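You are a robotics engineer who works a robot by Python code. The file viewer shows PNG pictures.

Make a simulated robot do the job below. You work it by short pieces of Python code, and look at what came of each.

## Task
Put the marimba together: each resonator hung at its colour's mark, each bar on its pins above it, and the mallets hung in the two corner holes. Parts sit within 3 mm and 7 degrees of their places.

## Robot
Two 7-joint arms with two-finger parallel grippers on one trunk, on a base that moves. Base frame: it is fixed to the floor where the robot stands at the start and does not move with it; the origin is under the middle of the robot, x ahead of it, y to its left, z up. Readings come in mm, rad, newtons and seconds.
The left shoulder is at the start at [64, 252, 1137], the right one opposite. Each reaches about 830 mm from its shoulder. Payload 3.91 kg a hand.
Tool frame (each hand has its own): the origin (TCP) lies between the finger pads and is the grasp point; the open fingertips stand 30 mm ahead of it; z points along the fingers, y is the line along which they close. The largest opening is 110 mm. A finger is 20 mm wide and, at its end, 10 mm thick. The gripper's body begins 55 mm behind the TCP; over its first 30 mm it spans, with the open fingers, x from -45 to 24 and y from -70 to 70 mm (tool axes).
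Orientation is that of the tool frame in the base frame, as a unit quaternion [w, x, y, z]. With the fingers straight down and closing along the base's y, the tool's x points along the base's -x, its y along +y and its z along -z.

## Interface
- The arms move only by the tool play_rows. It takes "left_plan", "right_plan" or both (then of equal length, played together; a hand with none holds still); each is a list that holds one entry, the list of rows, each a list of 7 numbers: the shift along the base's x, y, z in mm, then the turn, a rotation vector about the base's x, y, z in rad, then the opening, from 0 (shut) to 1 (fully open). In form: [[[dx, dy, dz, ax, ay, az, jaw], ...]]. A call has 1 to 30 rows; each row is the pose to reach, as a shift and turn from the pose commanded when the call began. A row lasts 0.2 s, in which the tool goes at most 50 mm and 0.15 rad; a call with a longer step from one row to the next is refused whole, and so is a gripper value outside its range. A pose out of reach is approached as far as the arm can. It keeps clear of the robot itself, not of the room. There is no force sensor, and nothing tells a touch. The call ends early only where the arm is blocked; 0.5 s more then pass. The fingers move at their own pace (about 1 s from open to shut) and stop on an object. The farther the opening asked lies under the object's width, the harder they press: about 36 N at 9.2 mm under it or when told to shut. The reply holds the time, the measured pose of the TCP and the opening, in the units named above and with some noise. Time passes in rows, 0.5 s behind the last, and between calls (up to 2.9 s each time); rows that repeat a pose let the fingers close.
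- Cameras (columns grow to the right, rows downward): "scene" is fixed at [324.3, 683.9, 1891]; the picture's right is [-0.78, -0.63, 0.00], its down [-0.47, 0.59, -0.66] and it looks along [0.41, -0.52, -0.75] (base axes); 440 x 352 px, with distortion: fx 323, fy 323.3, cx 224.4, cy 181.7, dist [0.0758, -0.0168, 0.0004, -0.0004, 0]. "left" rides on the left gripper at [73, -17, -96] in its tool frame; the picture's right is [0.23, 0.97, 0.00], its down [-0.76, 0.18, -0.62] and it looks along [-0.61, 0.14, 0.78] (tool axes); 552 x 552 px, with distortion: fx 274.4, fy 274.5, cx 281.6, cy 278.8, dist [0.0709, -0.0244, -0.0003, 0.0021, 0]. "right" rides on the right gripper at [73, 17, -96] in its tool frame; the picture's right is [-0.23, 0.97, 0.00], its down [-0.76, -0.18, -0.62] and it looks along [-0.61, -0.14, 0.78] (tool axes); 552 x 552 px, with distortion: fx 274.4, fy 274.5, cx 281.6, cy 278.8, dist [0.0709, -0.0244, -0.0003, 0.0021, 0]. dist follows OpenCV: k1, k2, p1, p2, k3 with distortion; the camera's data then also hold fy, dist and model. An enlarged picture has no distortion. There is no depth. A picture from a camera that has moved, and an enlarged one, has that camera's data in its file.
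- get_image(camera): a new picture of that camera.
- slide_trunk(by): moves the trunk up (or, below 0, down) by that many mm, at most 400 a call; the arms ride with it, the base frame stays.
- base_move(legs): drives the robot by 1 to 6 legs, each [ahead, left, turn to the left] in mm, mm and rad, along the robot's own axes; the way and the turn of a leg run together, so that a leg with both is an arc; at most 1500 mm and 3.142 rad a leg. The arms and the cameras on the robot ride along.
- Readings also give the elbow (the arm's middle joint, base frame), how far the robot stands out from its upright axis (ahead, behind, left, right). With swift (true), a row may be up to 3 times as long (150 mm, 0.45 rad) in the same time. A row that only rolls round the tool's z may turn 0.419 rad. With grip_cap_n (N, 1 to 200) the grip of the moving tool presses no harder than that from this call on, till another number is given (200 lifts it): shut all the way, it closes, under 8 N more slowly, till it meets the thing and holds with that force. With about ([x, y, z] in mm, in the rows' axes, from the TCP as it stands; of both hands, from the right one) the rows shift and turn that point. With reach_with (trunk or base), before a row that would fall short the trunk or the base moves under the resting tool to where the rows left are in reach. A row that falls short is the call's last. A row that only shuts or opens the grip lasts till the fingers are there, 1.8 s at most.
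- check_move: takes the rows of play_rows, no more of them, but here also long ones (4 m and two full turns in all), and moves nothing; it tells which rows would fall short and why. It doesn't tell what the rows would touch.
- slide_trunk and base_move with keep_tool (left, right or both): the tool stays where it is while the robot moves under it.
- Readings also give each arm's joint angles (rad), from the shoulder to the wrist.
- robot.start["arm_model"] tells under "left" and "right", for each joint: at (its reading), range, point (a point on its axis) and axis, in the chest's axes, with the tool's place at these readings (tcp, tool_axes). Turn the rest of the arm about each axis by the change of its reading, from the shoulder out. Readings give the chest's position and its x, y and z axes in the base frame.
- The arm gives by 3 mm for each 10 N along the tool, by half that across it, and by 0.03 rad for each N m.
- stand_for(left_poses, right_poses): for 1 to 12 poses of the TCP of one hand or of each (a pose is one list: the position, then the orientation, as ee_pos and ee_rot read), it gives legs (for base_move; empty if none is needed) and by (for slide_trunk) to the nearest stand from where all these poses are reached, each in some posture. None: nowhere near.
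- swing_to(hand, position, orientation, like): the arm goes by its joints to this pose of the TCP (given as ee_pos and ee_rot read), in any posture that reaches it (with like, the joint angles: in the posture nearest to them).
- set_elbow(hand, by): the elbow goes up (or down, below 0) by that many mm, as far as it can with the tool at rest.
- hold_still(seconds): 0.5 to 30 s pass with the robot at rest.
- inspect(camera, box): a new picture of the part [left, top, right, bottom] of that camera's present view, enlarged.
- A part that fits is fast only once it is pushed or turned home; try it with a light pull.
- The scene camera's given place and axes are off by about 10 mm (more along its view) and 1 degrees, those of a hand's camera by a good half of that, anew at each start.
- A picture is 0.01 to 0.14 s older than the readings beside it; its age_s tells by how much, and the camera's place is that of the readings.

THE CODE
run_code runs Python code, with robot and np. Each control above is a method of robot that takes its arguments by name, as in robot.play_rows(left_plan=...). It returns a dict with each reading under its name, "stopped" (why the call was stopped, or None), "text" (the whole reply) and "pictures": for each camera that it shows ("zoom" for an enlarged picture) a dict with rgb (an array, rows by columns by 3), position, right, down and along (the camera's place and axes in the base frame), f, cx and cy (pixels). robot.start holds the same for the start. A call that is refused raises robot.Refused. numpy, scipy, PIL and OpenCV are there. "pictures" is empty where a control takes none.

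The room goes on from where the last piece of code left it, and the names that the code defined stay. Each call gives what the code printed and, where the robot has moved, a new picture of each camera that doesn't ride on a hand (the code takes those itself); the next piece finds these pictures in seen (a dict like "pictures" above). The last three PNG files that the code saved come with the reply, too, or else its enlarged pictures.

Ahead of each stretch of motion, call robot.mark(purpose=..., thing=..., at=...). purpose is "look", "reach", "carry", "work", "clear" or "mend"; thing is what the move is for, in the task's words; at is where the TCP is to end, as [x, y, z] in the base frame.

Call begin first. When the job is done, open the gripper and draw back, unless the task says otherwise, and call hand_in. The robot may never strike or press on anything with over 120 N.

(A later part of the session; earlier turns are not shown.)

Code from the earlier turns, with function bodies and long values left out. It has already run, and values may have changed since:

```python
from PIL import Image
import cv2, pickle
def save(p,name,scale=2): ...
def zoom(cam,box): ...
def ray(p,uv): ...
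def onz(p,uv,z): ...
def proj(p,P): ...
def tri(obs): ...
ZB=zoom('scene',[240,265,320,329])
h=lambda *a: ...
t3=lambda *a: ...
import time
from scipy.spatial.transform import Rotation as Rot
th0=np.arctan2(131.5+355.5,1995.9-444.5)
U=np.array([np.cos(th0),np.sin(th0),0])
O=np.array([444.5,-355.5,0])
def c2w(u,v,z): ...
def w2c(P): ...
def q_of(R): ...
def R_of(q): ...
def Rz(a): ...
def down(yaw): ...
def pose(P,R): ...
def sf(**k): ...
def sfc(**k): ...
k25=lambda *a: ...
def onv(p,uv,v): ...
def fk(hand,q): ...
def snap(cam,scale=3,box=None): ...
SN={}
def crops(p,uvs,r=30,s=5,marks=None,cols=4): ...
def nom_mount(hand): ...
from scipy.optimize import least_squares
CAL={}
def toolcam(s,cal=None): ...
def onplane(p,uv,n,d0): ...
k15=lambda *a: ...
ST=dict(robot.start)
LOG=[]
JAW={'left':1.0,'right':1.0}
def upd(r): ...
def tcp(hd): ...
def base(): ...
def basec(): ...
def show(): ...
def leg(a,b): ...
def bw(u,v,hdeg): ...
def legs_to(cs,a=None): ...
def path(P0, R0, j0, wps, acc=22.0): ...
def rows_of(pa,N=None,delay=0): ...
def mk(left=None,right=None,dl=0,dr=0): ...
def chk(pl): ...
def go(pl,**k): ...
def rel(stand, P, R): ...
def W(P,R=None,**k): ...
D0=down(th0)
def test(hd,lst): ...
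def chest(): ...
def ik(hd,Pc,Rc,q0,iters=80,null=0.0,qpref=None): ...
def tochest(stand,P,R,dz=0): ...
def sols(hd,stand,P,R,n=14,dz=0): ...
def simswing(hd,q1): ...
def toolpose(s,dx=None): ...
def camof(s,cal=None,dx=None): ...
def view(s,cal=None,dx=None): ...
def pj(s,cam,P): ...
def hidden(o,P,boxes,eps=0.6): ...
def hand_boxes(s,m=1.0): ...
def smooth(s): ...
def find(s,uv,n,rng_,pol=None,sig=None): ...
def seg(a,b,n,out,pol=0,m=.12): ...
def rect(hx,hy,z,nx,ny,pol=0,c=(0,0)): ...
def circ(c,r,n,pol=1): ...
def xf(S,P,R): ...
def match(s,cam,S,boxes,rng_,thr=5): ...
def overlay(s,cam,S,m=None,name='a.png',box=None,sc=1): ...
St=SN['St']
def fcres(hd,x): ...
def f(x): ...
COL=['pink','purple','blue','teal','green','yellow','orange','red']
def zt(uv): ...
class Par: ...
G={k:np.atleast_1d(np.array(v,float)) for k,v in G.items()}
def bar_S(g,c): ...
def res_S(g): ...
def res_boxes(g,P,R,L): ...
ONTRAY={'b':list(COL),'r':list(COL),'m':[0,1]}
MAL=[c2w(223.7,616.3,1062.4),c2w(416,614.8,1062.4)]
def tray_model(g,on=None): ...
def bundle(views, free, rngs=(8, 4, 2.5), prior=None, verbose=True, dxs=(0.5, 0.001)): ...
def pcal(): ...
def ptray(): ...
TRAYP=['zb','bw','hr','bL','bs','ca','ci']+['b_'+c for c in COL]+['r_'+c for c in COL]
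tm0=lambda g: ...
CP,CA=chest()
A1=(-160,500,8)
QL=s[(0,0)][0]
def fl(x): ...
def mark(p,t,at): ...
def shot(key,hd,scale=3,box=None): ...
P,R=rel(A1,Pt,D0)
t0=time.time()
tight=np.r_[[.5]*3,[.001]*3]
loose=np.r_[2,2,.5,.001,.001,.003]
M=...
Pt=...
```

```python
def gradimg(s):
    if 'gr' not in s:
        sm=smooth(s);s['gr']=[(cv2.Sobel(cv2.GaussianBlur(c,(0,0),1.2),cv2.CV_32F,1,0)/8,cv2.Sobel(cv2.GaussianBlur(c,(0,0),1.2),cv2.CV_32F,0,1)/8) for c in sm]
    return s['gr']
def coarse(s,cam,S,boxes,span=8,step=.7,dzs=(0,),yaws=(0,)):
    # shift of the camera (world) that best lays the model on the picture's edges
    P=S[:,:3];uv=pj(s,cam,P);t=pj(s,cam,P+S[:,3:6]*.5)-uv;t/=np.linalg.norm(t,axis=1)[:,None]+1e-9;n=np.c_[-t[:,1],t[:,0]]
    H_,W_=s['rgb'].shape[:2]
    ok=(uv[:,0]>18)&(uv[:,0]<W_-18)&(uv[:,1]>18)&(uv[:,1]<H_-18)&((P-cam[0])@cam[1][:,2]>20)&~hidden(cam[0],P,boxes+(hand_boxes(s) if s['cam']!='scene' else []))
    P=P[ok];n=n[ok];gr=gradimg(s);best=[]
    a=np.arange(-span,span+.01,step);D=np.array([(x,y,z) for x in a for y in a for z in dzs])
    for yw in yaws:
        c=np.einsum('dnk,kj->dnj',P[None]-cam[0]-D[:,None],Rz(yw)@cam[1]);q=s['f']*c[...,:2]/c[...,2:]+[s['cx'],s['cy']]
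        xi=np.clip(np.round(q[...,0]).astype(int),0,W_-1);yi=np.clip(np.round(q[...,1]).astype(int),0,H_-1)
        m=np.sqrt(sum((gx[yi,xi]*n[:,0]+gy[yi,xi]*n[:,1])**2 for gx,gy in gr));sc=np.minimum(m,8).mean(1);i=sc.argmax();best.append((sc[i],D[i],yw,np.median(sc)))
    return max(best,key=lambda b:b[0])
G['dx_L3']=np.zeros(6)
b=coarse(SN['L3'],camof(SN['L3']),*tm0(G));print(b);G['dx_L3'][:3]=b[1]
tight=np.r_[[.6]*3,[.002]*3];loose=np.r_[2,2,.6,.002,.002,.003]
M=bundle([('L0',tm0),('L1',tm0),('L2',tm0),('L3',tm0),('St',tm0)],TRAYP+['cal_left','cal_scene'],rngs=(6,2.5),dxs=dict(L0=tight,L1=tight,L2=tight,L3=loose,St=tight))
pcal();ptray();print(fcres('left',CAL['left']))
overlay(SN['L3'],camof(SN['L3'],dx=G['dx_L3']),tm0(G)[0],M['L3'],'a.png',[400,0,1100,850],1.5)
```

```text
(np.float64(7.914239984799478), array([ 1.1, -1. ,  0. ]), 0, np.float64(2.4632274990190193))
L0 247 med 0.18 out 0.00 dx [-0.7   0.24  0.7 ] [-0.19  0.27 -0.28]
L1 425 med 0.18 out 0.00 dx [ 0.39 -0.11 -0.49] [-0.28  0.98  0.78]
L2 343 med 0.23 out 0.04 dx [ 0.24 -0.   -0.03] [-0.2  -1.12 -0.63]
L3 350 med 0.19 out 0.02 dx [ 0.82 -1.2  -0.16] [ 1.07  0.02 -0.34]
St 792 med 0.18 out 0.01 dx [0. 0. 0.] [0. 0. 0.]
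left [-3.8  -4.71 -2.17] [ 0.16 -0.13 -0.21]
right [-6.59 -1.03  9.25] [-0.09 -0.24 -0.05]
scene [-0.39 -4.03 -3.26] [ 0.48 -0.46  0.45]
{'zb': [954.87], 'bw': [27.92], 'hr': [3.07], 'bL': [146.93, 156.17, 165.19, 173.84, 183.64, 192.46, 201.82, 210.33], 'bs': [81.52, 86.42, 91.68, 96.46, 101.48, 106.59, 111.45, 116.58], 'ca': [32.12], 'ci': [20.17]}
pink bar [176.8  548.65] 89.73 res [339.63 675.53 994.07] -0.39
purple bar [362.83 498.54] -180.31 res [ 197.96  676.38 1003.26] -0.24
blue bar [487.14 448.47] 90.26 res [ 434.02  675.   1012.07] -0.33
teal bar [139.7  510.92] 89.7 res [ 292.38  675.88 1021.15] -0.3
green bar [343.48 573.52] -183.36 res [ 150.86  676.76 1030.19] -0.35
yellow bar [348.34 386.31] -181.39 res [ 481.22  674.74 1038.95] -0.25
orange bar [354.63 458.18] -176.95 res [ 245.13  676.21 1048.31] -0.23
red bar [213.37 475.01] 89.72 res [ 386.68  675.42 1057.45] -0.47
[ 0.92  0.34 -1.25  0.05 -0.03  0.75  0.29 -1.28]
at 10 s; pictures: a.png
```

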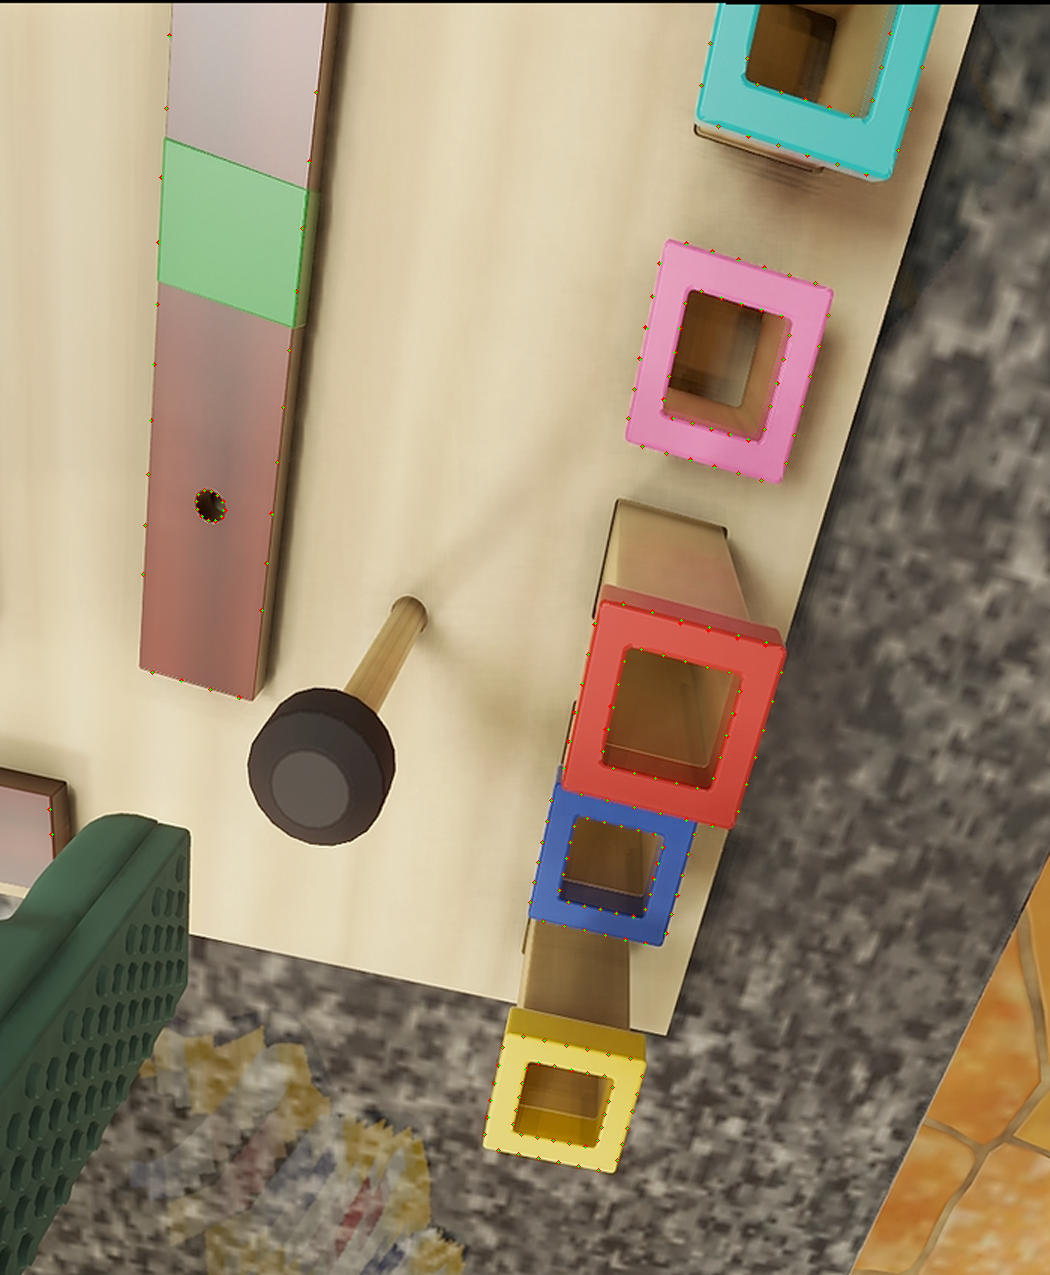

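```python
def vw(k): return view(SN[k],dx=G.get('dx_'+k))
def onu(p,uv,u):
    d=ray(p,uv);o=np.array(p['position'],float);t=(u-(o-O)@U)/(d@U);return w2c(o+d*t[:,None])
c15=lambda x,y:(400+(x+.5)/1.5-.5,(y+.5)/1.5-.5)
v3=vw('L3');vS=vw('St');v0=vw('L0');v1=vw('L1')
print('yellow collar',onu(v3,[c15(510,1036),c15(645,1060),c15(511,1009),c15(642,1035)],481.22-16.06))
print('red collar',onu(v3,[c15(603,601),c15(785,650),c15(605,586),c15(780,630)],386.68-16.06))
print('red tube',onu(v3,[c15(619,501),c15(725,530),c15(606,584),c15(747,620)],386.68-12.3))
X=tri([(vS,proj(St,onz(ZB,h(386,125),1060))),(v1,(748,703)),(v0,(729,855))]);print('mallet top',w2c(X[0]),X[1]);MAL[0]=X[0]
X=tri([(vS,proj(St,onz(ZB,h(338,328),950))),(v1,(763,578)),(v0,(752,662))]);print('mallet base',w2c(X[0]),X[1])
X=tri([(vS,k15(408,519)),(v3,c15(310,790))]);print('mallet2 top',w2c(X[0]),X[1]);MAL[1]=X[0]
X=tri([(v1,(793,857)),(v3,c15(408,613))]);print('mallet2 base',w2c(X[0]),X[1])
X=tri([(v1,(954,339)),(v0,(989,389))]);print('tray corner',w2c(X[0]),X[1])
X=tri([(vS,k15(39,828)),(v3,c15(668,1034))]);print('tray corner',w2c(X[0]),X[1])
print('tray thickness',onv(vS,[k15(39,828),k15(47,864)],w2c(X[0])[1]))
print('bar thickness',onu(v0,[(177,473),(193,465),(666,440),(669,432)],139.7-13.96))
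print('mallet head',w2c(onz(v3,[c15(248,765),c15(395,765)],1058)),w2c(onz(v3,[c15(272,790),c15(348,790)],1065)))
Z=zoom('left',[230,130,330,230]);save(Z,'a.png',2)
```

```text
yellow collar [[ 465.16  659.86 1040.02]
 [ 465.16  690.56 1038.42]
 [ 465.16  659.15 1028.28]
 [ 465.16  689.92 1027.68]]
red collar [[ 370.62  659.99 1058.19]
 [ 370.62  690.8  1059.74]
 [ 370.62  660.13 1047.35]
 [ 370.62  691.22 1046.43]]
red tube [[ 374.38  662.38  937.35]
 [ 374.38  688.9   938.09]
 [ 374.38  660.79 1027.37]
 [ 374.38  687.85 1026.98]]
mallet top [ 221.28  618.09 1065.07] [0.04, 0.08, 0.05]
mallet base [221.33 617.83 941.54] [0.03, 0.26, 0.23]
mallet2 top [ 409.9   617.09 1065.04] [0.11, 0.11]
mallet2 base [408.63 617.12 946.21] [0.26, 0.26]
tray corner [118.44 709.98 954.16] [0.02, 0.02]
tray corner [510.93 709.75 943.89] [0.27, 0.27]
tray thickness [[511.06 709.75 944.31]
 [512.85 709.75 913.  ]]
bar thickness [[125.74 423.8  953.57]
 [125.74 423.85 944.05]
 [125.74 600.41 958.36]
 [125.74 599.97 948.03]]
mallet head [[ 410.95  604.82 1058.  ]
 [ 404.96  630.11 1058.  ]] [[ 411.55  610.62 1065.  ]
 [ 408.51  623.44 1065.  ]]
at 10 s; pictures: a.png
```

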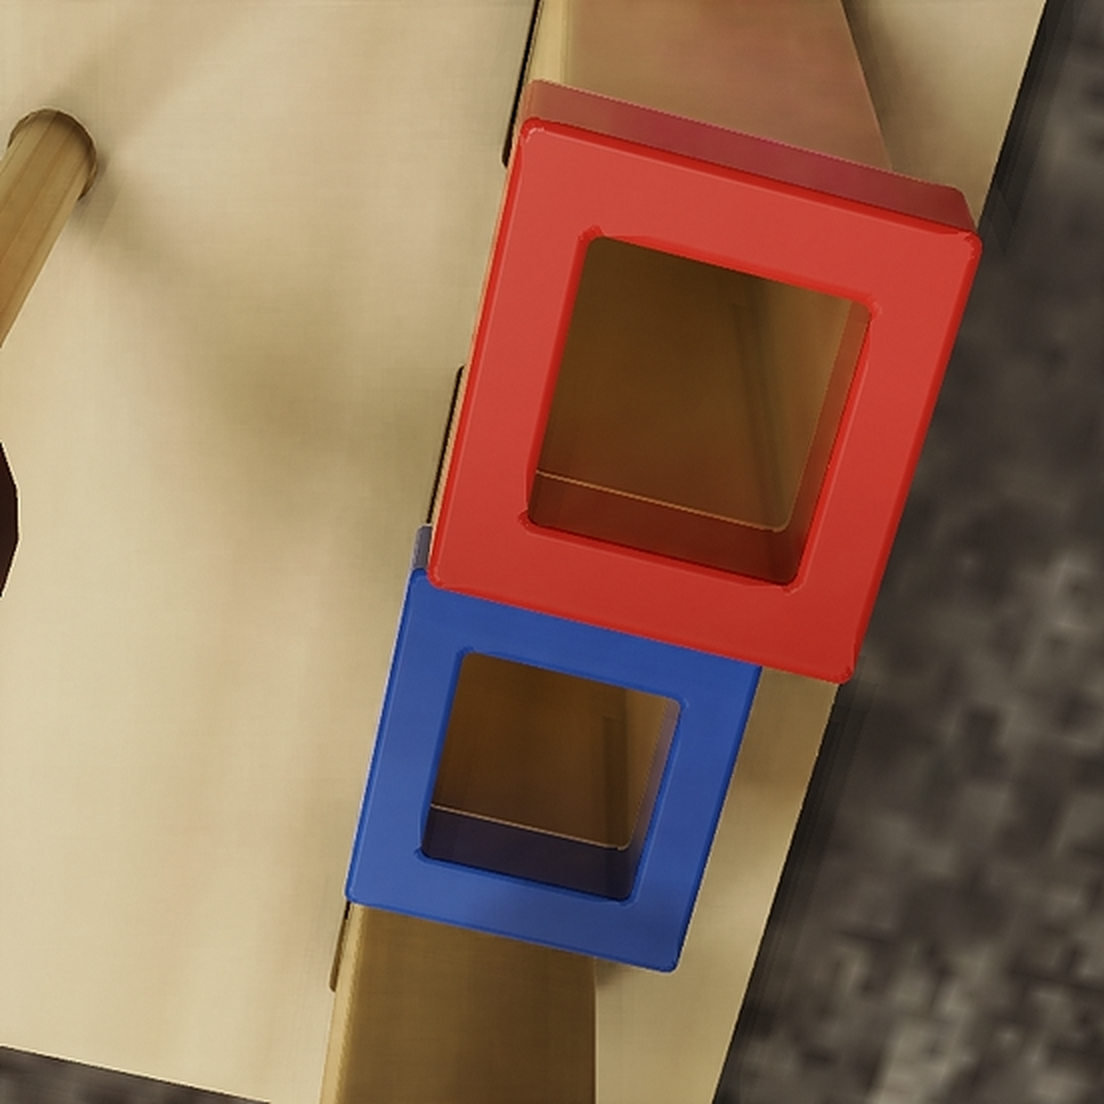

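```python
G['ct']=np.array([10.]);G['zt']=np.array([945.]);G['tw']=np.array([25.5])
CUR={hd:tcp(hd) for hd in('left','right')}
def mk(left=None,right=None,dl=0,dr=0):
    pl={}
    for hd,w,d in(('left',left,dl),('right',right,dr)):
        if w: pl[hd]=rows_of(path(*CUR[hd],JAW[hd],w),delay=d)
    n=max(len(x) for x in pl.values())
    return {hd+'_plan':[x+[x[-1]]*(n-len(x))] for hd,x in pl.items()}
def go(pl,**k):
    r=upd(robot.play_rows(**pl,**k))
    for key,v in pl.items():
        hd=key[:-5];e=np.array(v[0][-1]);JAW[hd]=float(e[6]);CUR[hd]=(CUR[hd][0]+e[:3],Rot.from_rotvec(e[3:6]).as_matrix()@CUR[hd][1])
        d=tcp(hd)[0]-CUR[hd][0];a=Rot.from_matrix(tcp(hd)[1]@CUR[hd][1].T).as_rotvec()
        print(hd,len(v[0]),'rows; reading - plan',d,a*1000,'w',ST[hd+'_width'],'t',ST['t'])
        if r.get('stopped') or np.linalg.norm(d)>8: print(r['text']);CUR[hd]=tcp(hd)
    return r
def resync():
    for hd in CUR: CUR[hd]=tcp(hd)
def grip_rows(hd,jaw,pre=None):
    pl=pre or {hd+'_plan':[[]]}
    for k,v in pl.items():
        last=v[0][-1] if v[0] else [0.]*6+[JAW[hd]]
        v[0].append(last[:6]+[jaw if k==hd+'_plan' else last[6]])
    return pl
CUR['left']=toolpose(SN['L3'],G['dx_L3'])
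TY=np.radians(-.3);DT=down(th0+TY)
def res_grasp(c): return G['r_'+c][:3]+[0,0,21.5]
Pg=res_grasp('red');mark('reach','red resonator',Pg)
pl=mk(left=[W(Pg+[0,0,30],DT,jaw=.42,v=30,r=10),W(Pg,v=14)]);chk(pl)
go(pl,grip_cap_n=15)
shot('L4','left');save(SN['L4'],'a.png',.8)
```

```text
[6] every row is in reach
left 6 rows; reading - plan [-2.04  0.18 -0.85] [3.95 0.6  0.13] w 82.2 t 12.0
at 12 s; pictures: scene, a.png
```

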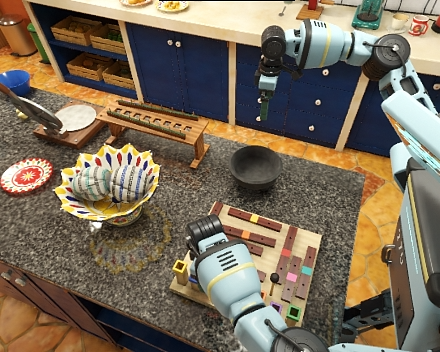

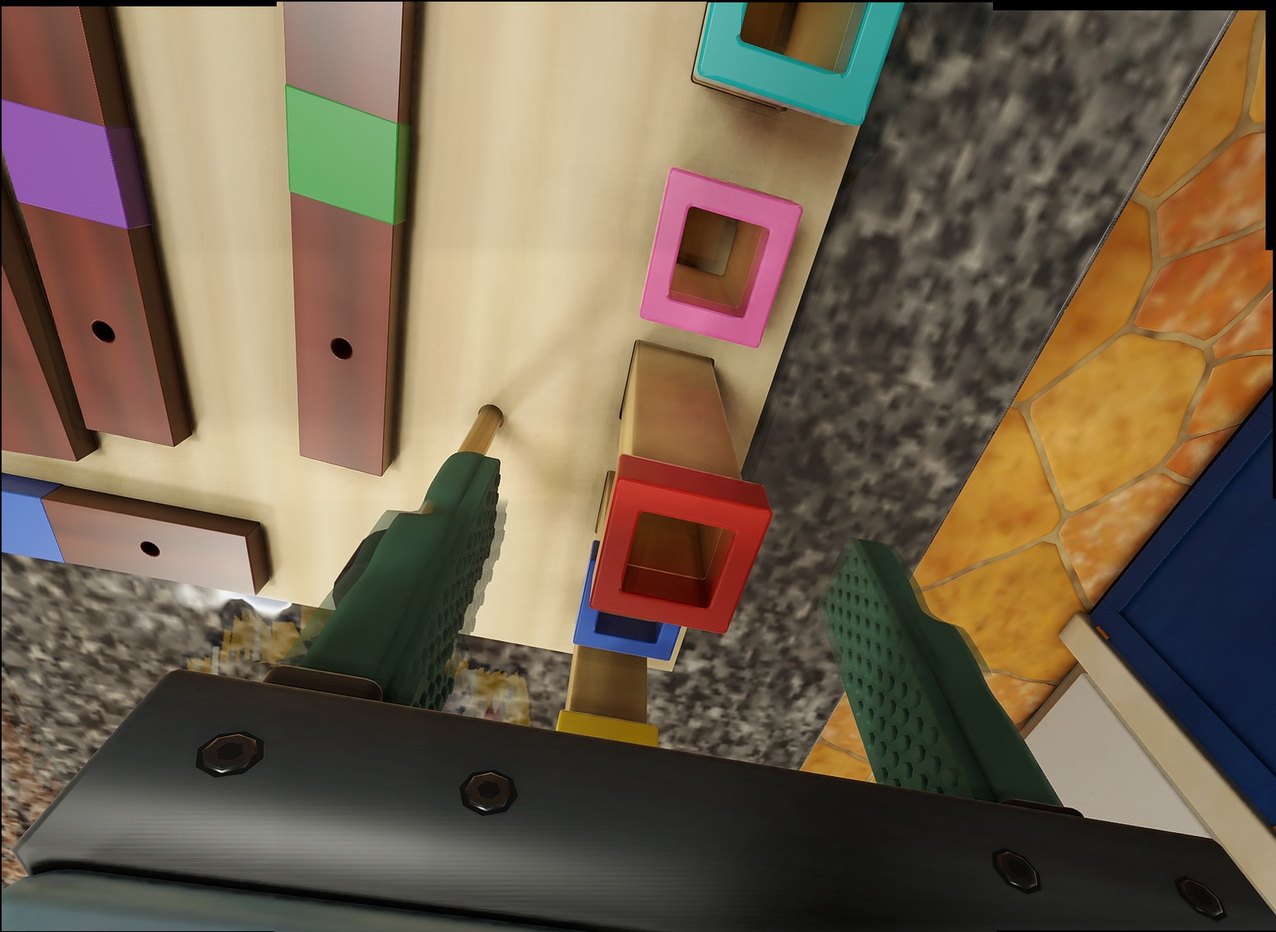

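```python
print(LOG[-1]['text'])
s=shot('L4','left');save(s,'a.png',.8)
p=toolcam(s)
Z=zoom('scene',[165,220,275,308]);save(Z,'b.png',2)
```

```text
t: 12.0
left_ee_pos: [609.1, 404.9, 1078.1]
left_ee_rot: [0.0, -0.149, 0.989, 0.002]
left_width: 82.2
left_joint angles: [1.957, 0.298, -1.749, 1.206, 1.758, -1.506, 0.747]
left_elbow: [320.3, 509.3, 1283.3]
right_ee_pos: [789.2, -106.3, 1260.9]
right_ee_rot: [0.0, -0.218, 0.976, 0.001]
right_width: 110.1
right_joint angles: [-0.463, 2.384, 0.674, 1.208, 2.196, -1.613, 0.183]
right_elbow: [527.0, -265.1, 1419.8]
left joints allow a turn about the tool's z of: [3.665, -2.269]
trunk travel left (down, up): [-490.0, 24.0]
robot x, y, heading: [140.9, 69.3, 0.443]
stands out: [616.0, 280.0, 396.0, 545.0]
chest position: [146.5, 73.2, 1241.9]
chest axes: [[0.8813, 0.4161, -0.224], [-0.4269, 0.9043, 0.0], [0.2026, 0.0956, 0.9746]]
at 13 s; pictures: a.png, b.png
```

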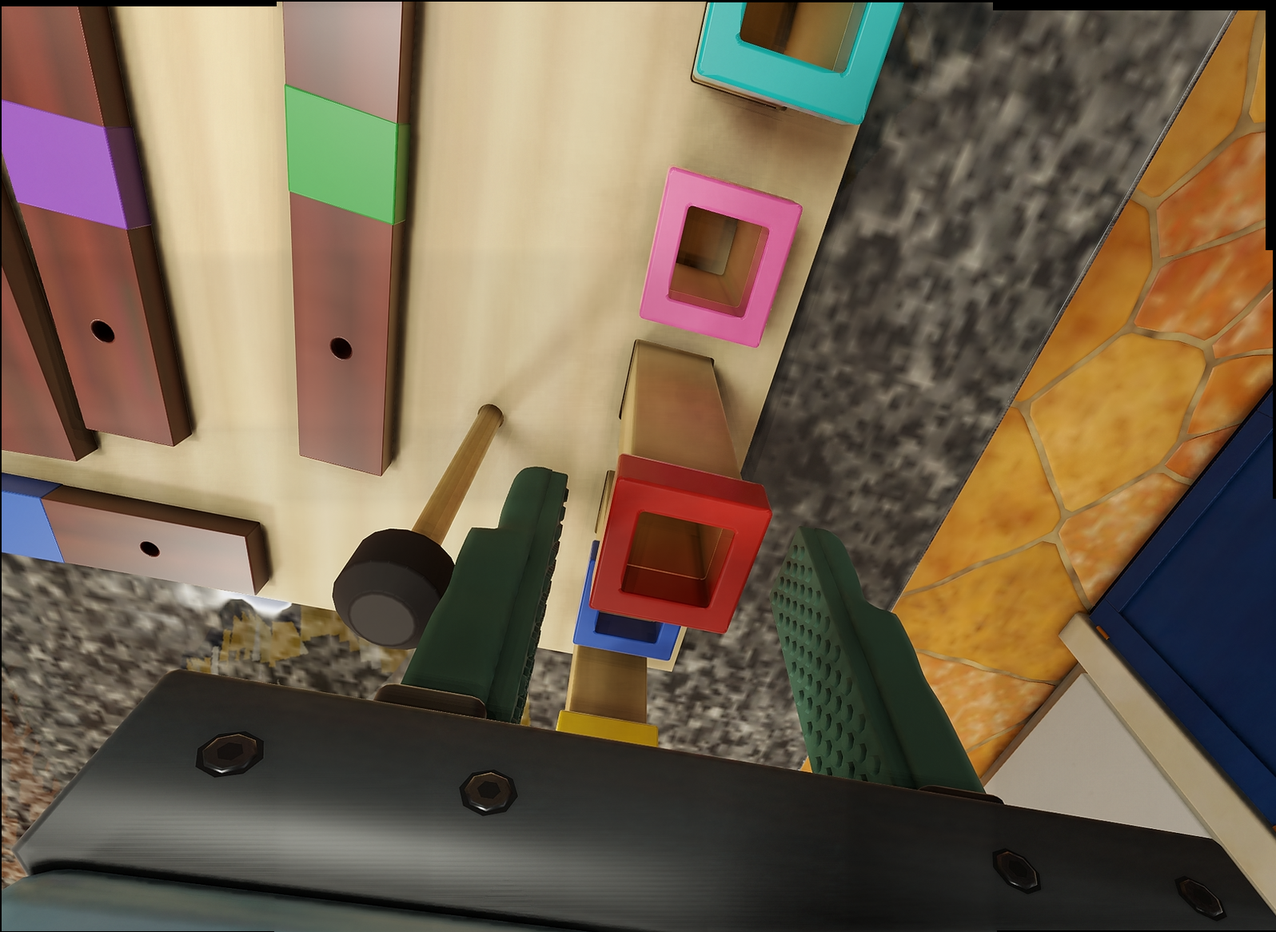

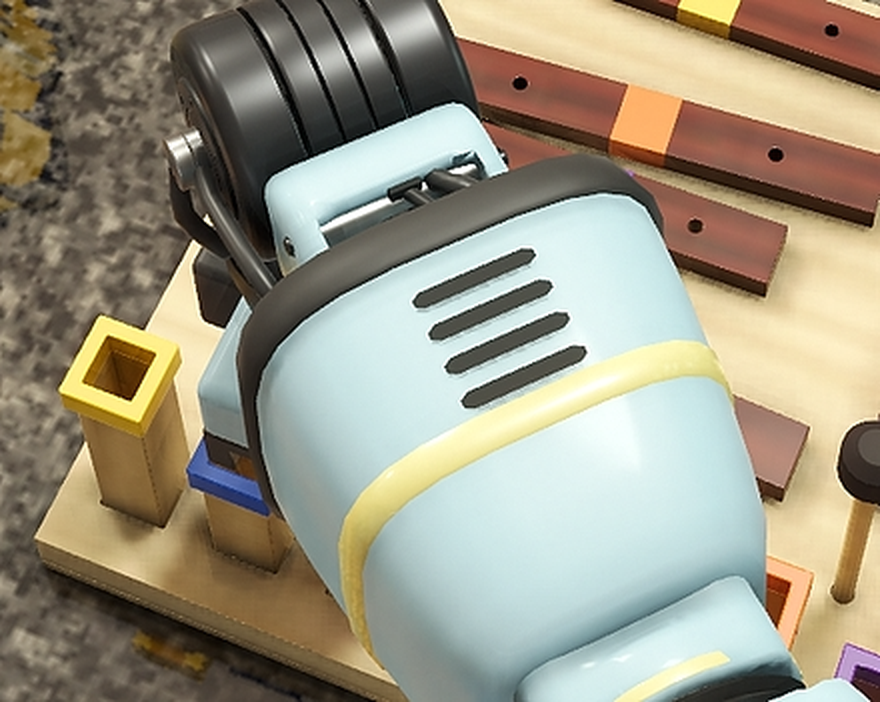

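```python
def locate(key,model,span=6,rngs=(5,2.5),sig=(2,2,1,.003,.003,.004),verbose=True,yaws=(0,)):
    s=SN[key];S,B=model(G);dx=np.zeros(6);sig=np.array(sig,float)
    b=coarse(s,camof(s),S,B,span=span,dzs=(-1.2,0,1.2),yaws=yaws);dx[:3]=b[1];dx[5]=b[2]
    for rg_ in rngs:
        i,q,n=match(s,camof(s,dx=dx),S,B,rg_)
        E=lambda x:((pj(s,camof(s,dx=x),S[i,:3])-q)*n).sum(1)
        dx=least_squares(lambda x:np.r_[E(x),.7*x/sig],dx,loss='cauchy',f_scale=.7,x_scale=[1,1,1,.003,.003,.003]).x
    e=E(dx);G['dx_'+key]=dx;s['m']=(i,q,n);s['S']=S
    if verbose: print(key,'coarse %.1f/%.1f'%(b[0],b[3]),len(e),'med %.2f out %.2f'%(np.median(np.abs(e)),np.mean(np.abs(e)>1.5)),'dx',dx[:3],dx[3:]*1000)
    return toolpose(s,dx)
SN['L4']['w']=46.
Pt,Rt=locate('L4',tm0)
print('collar top in tool',Rt.T@(G['r_red'][:3]-Pt),Rot.from_matrix(Rt@DT.T).as_rotvec()*1000)
v4=vw('L4');print('mallet',proj(v4,MAL[1])*.8)
p=toolcam(SN['L4']);print(onz(p,np.array([(568,474),(801,527),(771,593)])/.8,30))
```

```text
L4 coarse 7.6/2.0 226 med 0.22 out 0.03 dx [0.99 0.03 0.39] [-1.03  0.35  0.74]
collar top in tool [-0.82  0.17 21.94] [2.95 2.64 2.26]
mallet [383.03 619.31]
[[  9.77 -25.48  30.  ]
 [  9.47  25.68  30.  ]
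 [ -8.37  25.25  30.  ]]
at 13 s; pictures: none, as the robot has not moved
```

```python
CUR['left']=(Pt,Rt)
def robo(ahead,left,z):
    b=base();return np.r_[b[:2],0]+Rz(b[2])@np.array([ahead,left,z],float)
HB=80
def carryR(): return down(base()[2]-np.radians(HB))
mark('reach','red resonator',Pt)
go(grip_rows('left',0.),grip_cap_n=15)
if 27<ST['left_width']<34:
    Pc=robo(430,290,1290);mark('carry','red resonator',Pc)
    pl=mk(left=[W(Pt+[0,0,32],v=14,r=5),W(Pt+[0,0,175],v=40,r=35),W(Pc,carryR())]);chk(pl)
```

```text
left 1 rows; reading - plan [-1.37  0.75 -1.29] [ 2.98 -1.74 -2.13] w 31.1 t 14.8
[17] every row is in reach
at 15 s; pictures: scene
```

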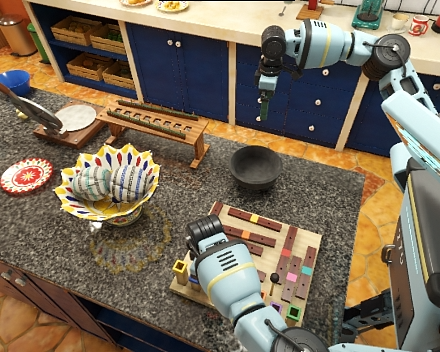

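```python
shot('L5','left')
go(pl);show()
shot('L6','left')
Image.fromarray(np.hstack([SN['L5']['rgb'][300:950,600:1150],SN['L6']['rgb'][300:950,600:1150]])).save('a.png')
```

```text
left 17 rows; reading - plan [-1.38  0.27 -1.2 ] [-0.86  2.7  -0.88] w 31.1 t 18.6
t 18.6 base [-162.44  496.23    7.95] chest [147.1, 72.8, 1241.4]
left [ 403.7  515.9 1288.8] c [ 222.06  843.62 1288.8 ] yaw -72.1 z [-0.0027, -0.0009, -1.0] w 31.1 q [2.428, 0.883, -1.689, 1.682, 2.019, -1.887, -0.545] elb [ -14.76 1014.07 1373.4 ]
right [ 788.9 -106.1 1260.4] c [ 403.29  134.8  1260.4 ] yaw 7.75 z [-0.0004, 0.002, -1.0] w 110.1 q [-0.457, 2.384, 0.674, 1.21, 2.196, -1.614, 0.185] elb [ 107.38   62.61 1418.8 ]
at 19 s; pictures: scene, a.png
```

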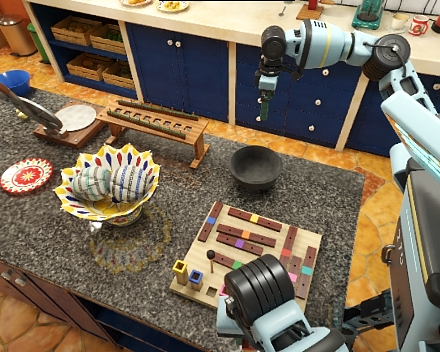

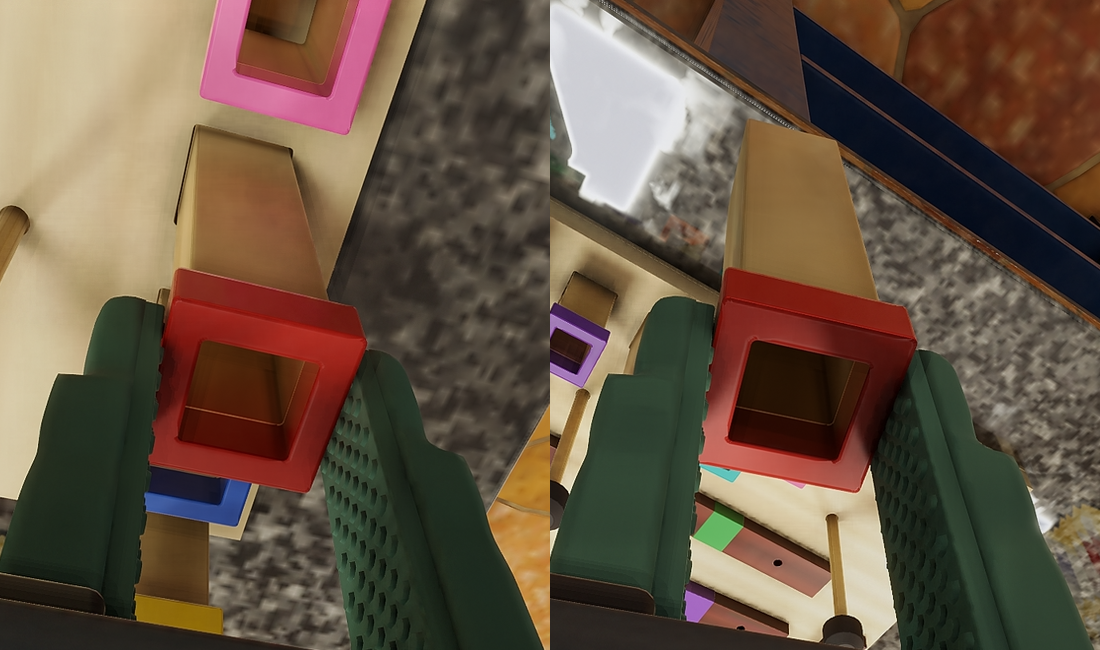

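```python
FLIP=np.diag([1.,-1,-1])   # part frame (z up) in the tool frame: x as the tool's x
def held_res_S(L,tw,ct):
    a=G['ca'][0]/2;w=tw/2
    return np.vstack([rect(a,a,0,8,8),rect(G['ci'][0]/2,G['ci'][0]/2,0,7,7,1),seg((a,-a,-ct),(a,a,-ct),8,(0,0,-1)),
      seg((w,-w,-L),(w,w,-L),12,(0,0,-1)),seg((w,w,-25),(w,w,-L),14,(0,1,0),m=.03),seg((w,-w,-25),(w,-w,-L),14,(0,-1,0),m=.03),seg((-w,w,-25),(-w,w,-L),14,(0,1,0),m=.03),seg((-w,-w,-25),(-w,-w,-L),14,(0,-1,0),m=.03)])
def held_res(key,L,free=False,x0=None,pic=None):
    s=SN[key];p=toolcam(s);cam=(p['position'],np.c_[p['right'],p['down'],p['along']])
    x=np.r_[(0,0,21.5) if x0 is None else x0,0,0,0,L,G['tw'][0],G['ct'][0]].astype(float);xp=x.copy()
    sg=np.r_[3,3,3,.03,.03,.03,([10,2,2] if free else [.01,.01,.01])]
    def pose_(x): return x[:3],Rot.from_rotvec(x[3:6]).as_matrix()@FLIP
    def SS(x): return xf(held_res_S(*x[6:]),*pose_(x))
    s2=dict(s);s2['cam']='scene';smooth(s);s2['sm']=s['sm']
    for rg_ in(9,5,2.5):
        P,R=pose_(x);a=G['ca'][0]/2;w=s['w']/2+.8
        B=[(P-R[:,2]*x[8]/2,R,np.array([a,a,x[8]/2])),(P-R[:,2]*x[6]/2,R,np.array([x[7]/2,x[7]/2,x[6]/2]))]+[(np.array([0,g*(w+4.7),0]),np.eye(3),np.array([10.5,5.7,30.5])) for g in(-1,1)]
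        i,q,n=match(s2,cam,SS(x),B,rg_,thr=3.5)
        E=lambda x:((pj(s,cam,SS(x)[i,:3])-q)*n).sum(1)
        x=least_squares(lambda x:np.r_[E(x),.7*(x-xp)/sg],x,loss='cauchy',f_scale=.7,x_scale=[1,1,1,.01,.01,.01,1,1,1]).x
    e=E(x);P,R=pose_(x);print(key,len(e),'med %.2f out %.2f'%(np.median(np.abs(e)),np.mean(np.abs(e)>1.5)),'top',P,'rot',x[3:6]*1000,'L,tw,ct',x[6:],'bottom',P-R[:,2]*x[6])
    if pic: overlay(s,cam,SS(x),(i,q,n),pic,[620,330,1040,880],2)
    return P,R,x[6]
H=held_res('L6',118,True,(-.8,0,22),'a.png')
CP0,CA0=CP.copy(),CA.copy()
PR=c2w(285,520,1200);here=tuple(basec())
s=sols('right',here,PR,DT,24);QR=s[(0,0)][0];print(QR,s[(0,0)][1]);simswing('right',QR)
s=sols('right',here,res_grasp('teal'),DT,24);print(s[(0,0)])
```

```text
L6 102 med 0.31 out 0.08 top [-0.5   0.29 21.36] rot [13.89 17.33  8.62] L,tw,ct [117.44  24.7   11.05] bottom [  1.54  -1.34 138.76]
[ 2.25  0.29 -1.71  1.57  2.   -1.57  1.39] 0.4324384095911362
   [ 404.  136. 1261.] [ 0.  0. -1.] elb [ 105.   62. 1419.]
   [ 344.   -2. 1267.] [ 0.1  0.1 -1. ] elb [  24.  -12. 1400.]
   [ 296.  -64. 1206.] [ 0.   0.3 -0.9] elb [ -28.  -60. 1334.]
   [ 293.  -38. 1123.] [-0.   0.5 -0.9] elb [ -30.  -75. 1249.]
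   [ 329.   64. 1074.] [-0.2  0.7 -0.7] elb [  18.  -56. 1182.]
   [ 362.  208. 1082.] [-0.3  0.6 -0.7] elb [  96.   -8. 1160.]
   [ 360.  352. 1127.] [-0.4  0.5 -0.8] elb [ 171.   62. 1194.]
   [ 324.  462. 1172.] [-0.3  0.2 -0.9] elb [ 212.  142. 1275.]
   [ 286.  520. 1199.] [ 0. -0. -1.] elb [ 201.  224. 1376.]
(array([ 1.83, -0.17, -1.63,  1.07,  1.63, -1.53,  1.39]), np.float64(0.22932172954458815), array([ 347.96, -165.94, 1244.45]))
at 19 s; pictures: a.png
```

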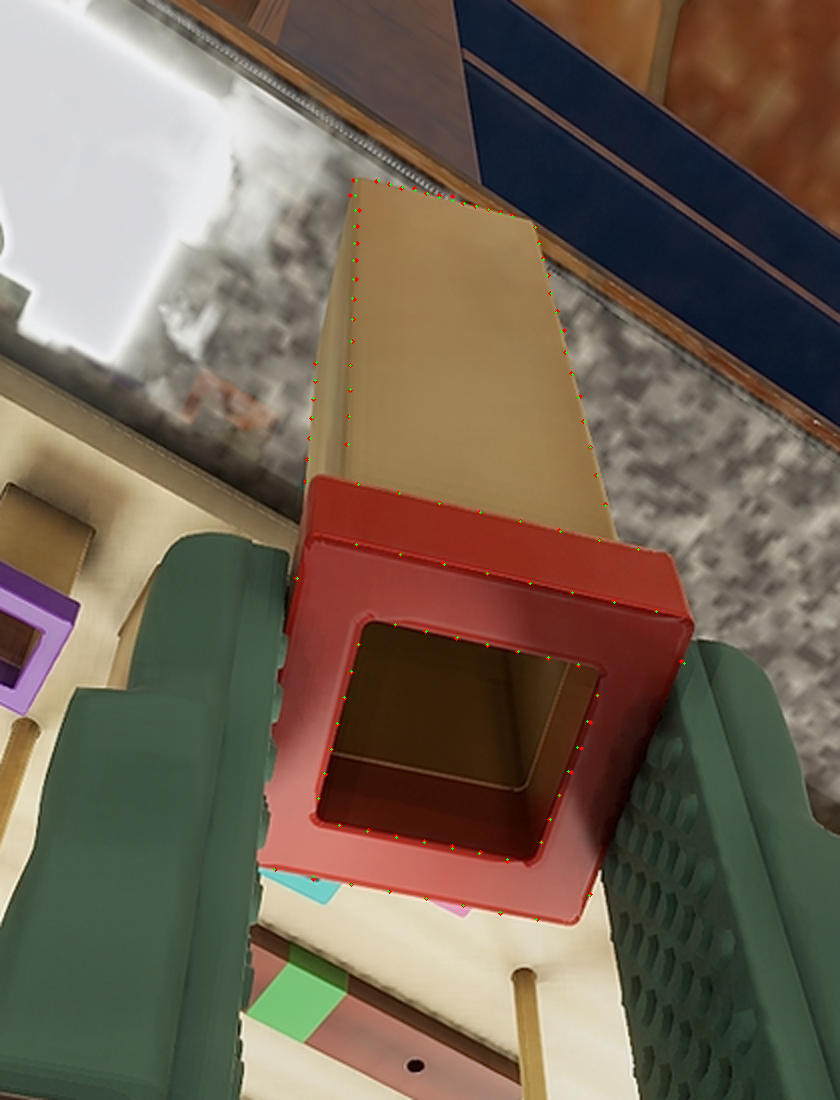

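```python
mark('reach','teal resonator',res_grasp('teal'))
r=upd(robot.swing_to(hand='right',position=fl(PR),orientation=fl(q_of(DT)),like=fl(QR)));show();resync()
shot('R4','right');save(SN['R4'],'a.png',.7)
```

```text
t 25.1 base [-162.44  496.23    7.95] chest [147.1, 72.5, 1242.2]
left [ 403.8  516.9 1290. ] c [ 222.45  844.54 1290.  ] yaw -71.94 z [-0.0009, -0.0018, -1.0] w 31.1 q [2.424, 0.881, -1.691, 1.682, 2.019, -1.885, -0.543] elb [ -14.76 1014.07 1373.4 ]
right [ 560.1  225.  1201. ] c [ 284.15  519.23 1201.  ] yaw -0.29 z [0.0023, -0.0017, -1.0] w 110.1 q [2.208, 0.298, -1.655, 1.571, 1.962, -1.613, 1.405] elb [ 207.5  223.3 1368.3]
at 25 s; pictures: scene, a.png
```

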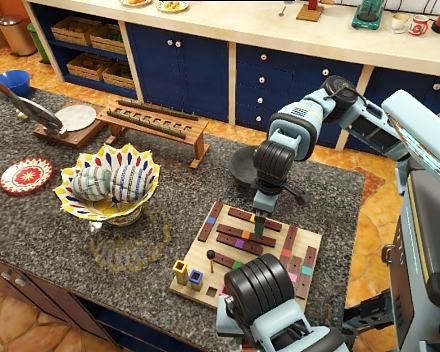

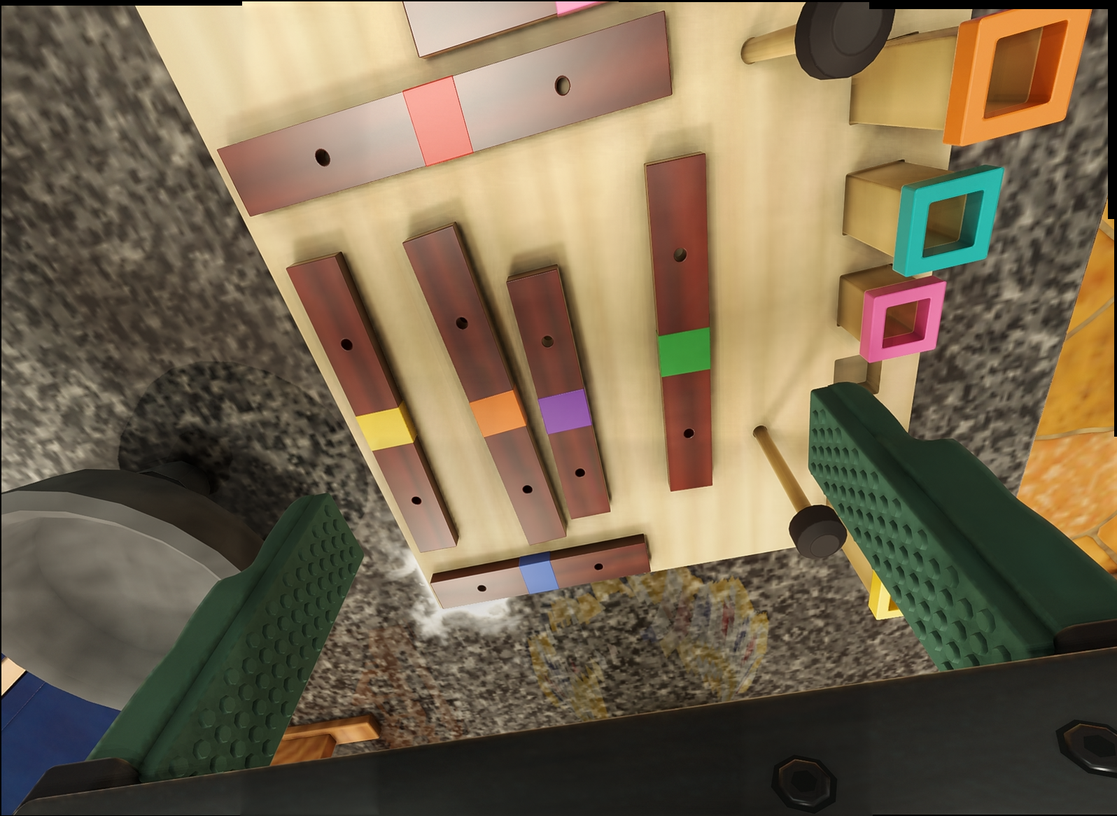

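```python
def tmodel():
    on={k:list(v) for k,v in ONTRAY.items()};return lambda g:tray_model(g,on)
ONTRAY['r'].remove('red');tm1=tmodel()
for k in('R3','R4'): locate(k,tm1,span=7,rngs=(8,4,2.5),sig=(3,3,3,.008,.008,.008))
M=bundle([('R3',tm1),('R4',tm1)],['cal_right'],rngs=(3,2.5),dxs=dict(R3=np.r_[1,1,.6,.002,.002,.002],R4=np.r_[1,1,.6,.002,.002,.002]));pcal();print(fcres('right',CAL['right']))
Zp=zoom('right',[385,130,477,222]);Zp['cam']='right';save(Zp,'a.png',2)
Zq=zoom('scene',[175,255,245,311]);Zq['cam']='scene';save(Zq,'b.png',2)
```

```text
R3 coarse 7.5/3.0 75 med 0.25 out 0.01 dx [ 1.78 -2.17  1.74] [ 0.14 -4.91  0.1 ]
R4 coarse 7.1/2.6 493 med 0.29 out 0.07 dx [ 0.72 -0.83  2.37] [-1.09 -4.66  0.5 ]
R3 75 med 0.29 out 0.01 dx [ 0.97 -1.52  0.39] [ 0.05 -1.58 -0.72]
R4 493 med 0.29 out 0.07 dx [ 0.89 -0.79  2.15] [-0.9   0.8   0.95]
left [-3.8  -4.71 -2.17] [ 0.16 -0.13 -0.21]
right [-5.91 -0.72  9.46] [ 0.03 -0.55 -0.01]
scene [-0.39 -4.03 -3.26] [ 0.48 -0.46  0.45]
[ 0.19 -0.56  1.45 -0.34  0.34 -1.08 -1.45  1.15]
at 25 s; pictures: a.png, b.png
```

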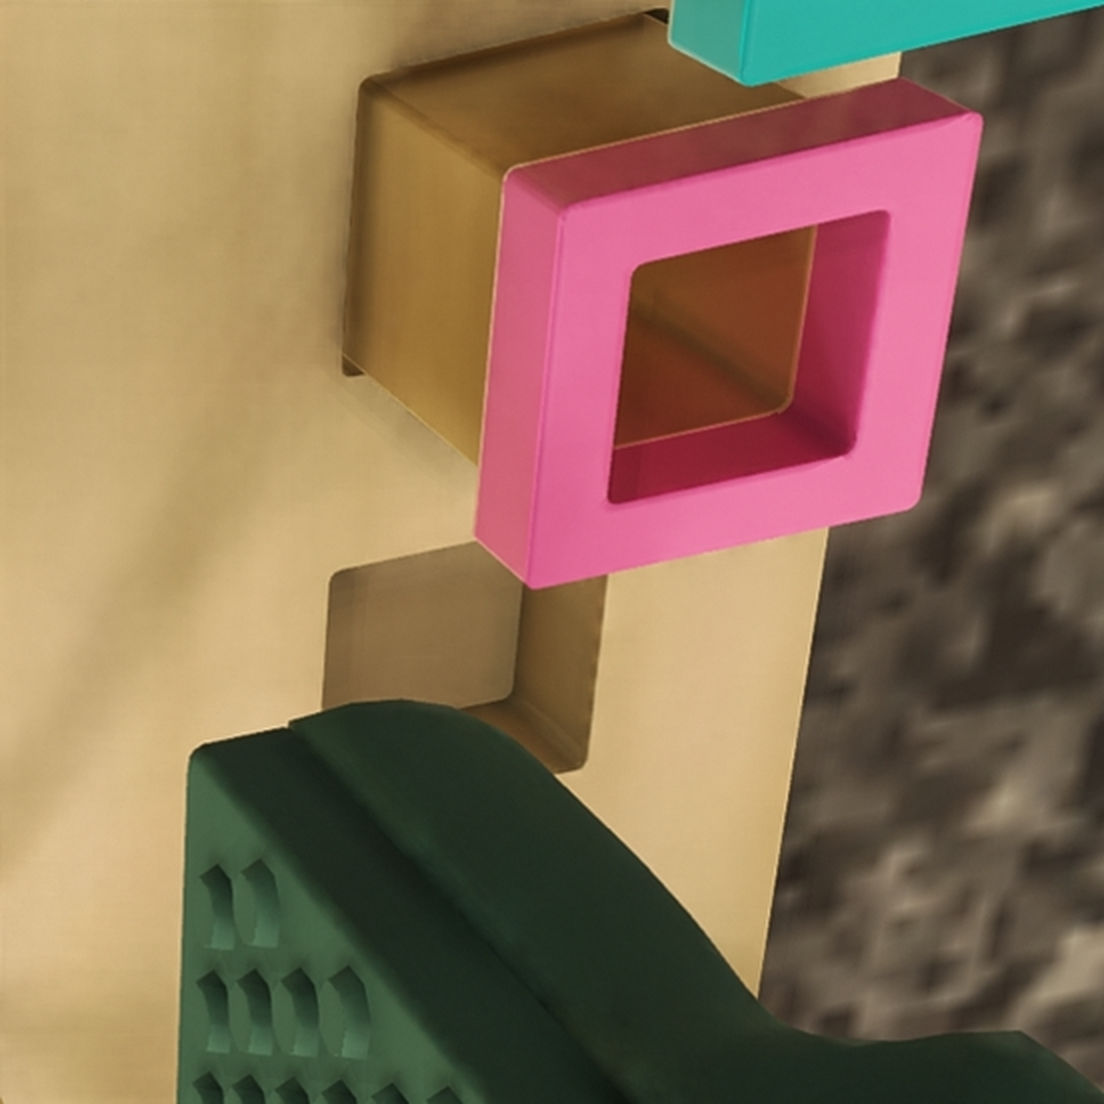

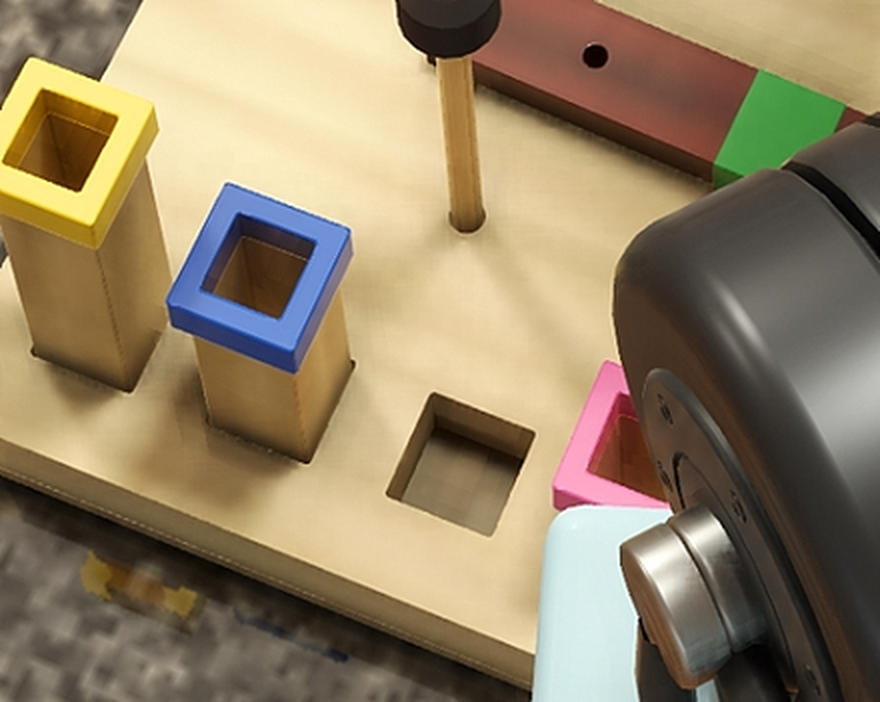

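```python
ls=np.r_[1,1,.6,.002,.002,.002]
locate('L6',tm1,span=6)
M=bundle([('L0',tm0),('L1',tm0),('L2',tm0),('L3',tm0),('L4',tm0),('R3',tm1),('R4',tm1),('St',tm0)],TRAYP+['cal_left','cal_right','cal_scene'],rngs=(2.5,),dxs=dict(L0=tight,L1=tight,L2=tight,L3=ls,L4=ls,R3=ls,R4=ls,St=tight))
pcal();ptray()
vp=view(Zp,dx=G['dx_R4']);vq=view(Zq)
X=tri([(vp,h(584,769)),(vq,h(385,494))]);print(w2c(X[0]),X[1]);zt_=X[0][2]
X=tri([(vp,h(331,573)),(vq,h(537,432))]);print(w2c(X[0]),X[1])
c=w2c(onz(vq,[h(431,391),h(537,432),h(492,536),h(385,494)],zt_));print(c)
print(onv(vq,[h(436,427)],c[0,1]),onv(vp,[h(584,769),h(511,696)],c[3,1]))
print('collar',onv(vp,[h(533,589),h(476,540),h(566,210),h(506,170)],w2c(G['r_pink'][:3])[1]-16))
```

```text
L6 coarse 6.6/3.6 216 med 0.27 out 0.03 dx [0.78 2.21 0.33] [-3.69 -2.41  0.33]
L0 247 med 0.16 out 0.00 dx [-0.78  0.28  0.35] [ 0.23  0.19 -0.15]
L1 422 med 0.18 out 0.00 dx [ 0.37 -0.08 -1.03] [0.01 0.95 0.78]
L2 343 med 0.23 out 0.04 dx [-0.16  0.64 -0.43] [-0.44 -0.93 -0.69]
L3 350 med 0.17 out 0.01 dx [ 0.25 -1.24 -0.6 ] [ 1.25  0.08 -0.57]
L4 226 med 0.17 out 0.03 dx [ 0.34 -0.01  0.11] [-0.82 -0.07  0.45]
R3 75 med 0.26 out 0.01 dx [ 0.6  -0.61  0.17] [ 0.02 -0.72 -0.05]
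R4 493 med 0.25 out 0.05 dx [ 0.43 -0.41  1.44] [-0.81  0.09  0.76]
St 791 med 0.19 out 0.01 dx [0. 0. 0.] [0. 0. 0.]
left [-3.93 -4.73 -2.02] [ 0.16 -0.1  -0.22]
right [-6.03 -0.73  9.48] [ 0.03 -0.51 -0.02]
scene [-0.13 -4.74 -5.14] [ 0.48 -0.43  0.45]
{'zb': [954.93], 'bw': [27.83], 'hr': [3.07], 'bL': [146.42, 155.75, 164.94, 173.41, 183.18, 192.05, 201.19, 209.74], 'bs': [81.36, 86.23, 91.44, 96.23, 101.25, 106.36, 111.17, 116.15], 'ca': [32.08], 'ci': [20.08]}
pink bar [176.51 549.06] 89.7 res [339.01 675.7  993.97] -0.38
purple bar [362.16 499.13] -180.33 res [ 197.66  676.52 1003.19] -0.23
blue bar [486.14 449.17] 90.24 res [ 433.19  675.16 1012.01] -0.32
teal bar [139.52 511.44] 89.71 res [ 291.89  676.02 1020.99] -0.32
green bar [342.86 573.94] -183.36 res [ 150.68  676.87 1030.03] -0.35
yellow bar [347.73 387.14] -181.37 res [ 480.31  674.89 1038.81] -0.24
orange bar [354.01 458.82] -176.95 res [ 244.78  676.32 1048.1 ] -0.31
red bar [213.03 475.69] 89.72 res [ 386.01  675.54 1057.21] -0.36
[399.8  688.84 943.25] [0.12, 0.12]
[372.2  661.78 943.25] [0.12, 0.12]
[[399.64 661.76 943.25]
 [372.08 661.84 943.25]
 [372.27 688.92 943.25]
 [399.68 688.9  943.25]]
[[399.36 661.76 922.6 ]] [[400.02 688.9  943.07]
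 [399.73 688.9  923.61]]
collar [[354.25 659.7  995.64]
 [354.39 659.7  983.01]
 [322.88 659.7  995.26]
 [322.84 659.7  983.01]]
at 25 s; pictures: none, as the robot has not moved
```

```python
G['ct']=np.array([12.]);G['zt']=np.array([943.3])
def res_grasp(c): return G['r_'+c][:3]+[0,0,20.5]
def restL(c): return 71.+9*COL.index(c)
CUR['right']=toolpose(SN['R4'],G['dx_R4'])
Pg=res_grasp('teal');mark('reach','teal resonator',Pg)
pl=mk(right=[W(c2w(290,650,1150),DT,jaw=.42,r=40),W(Pg+[0,0,75],r=25,v=35),W(Pg+[0,0,25],v=30,r=5),W(Pg,v=14)]);chk(pl)
go(pl,grip_cap_n=200)
shot('R5','right');Pt,Rt=locate('R5',tm1)
print('collar top in tool',Rt.T@(G['r_teal'][:3]-Pt),Rot.from_matrix(Rt@DT.T).as_rotvec()*1000)
save(SN['R5'],'a.png',.7)
```

```text
[9] every row is in reach
right 9 rows; reading - plan [-2.52  0.49 -1.49] [ 7.91  1.19 -1.85] w 45.6 t 27.2
R5 coarse 7.4/2.0 232 med 0.27 out 0.02 dx [-0.15 -0.8  -0.84] [-1.91  4.99  1.55]
collar top in tool [-1.   -0.45 19.6 ] [3.27 4.89 2.  ]
at 27 s; pictures: scene, a.png
```

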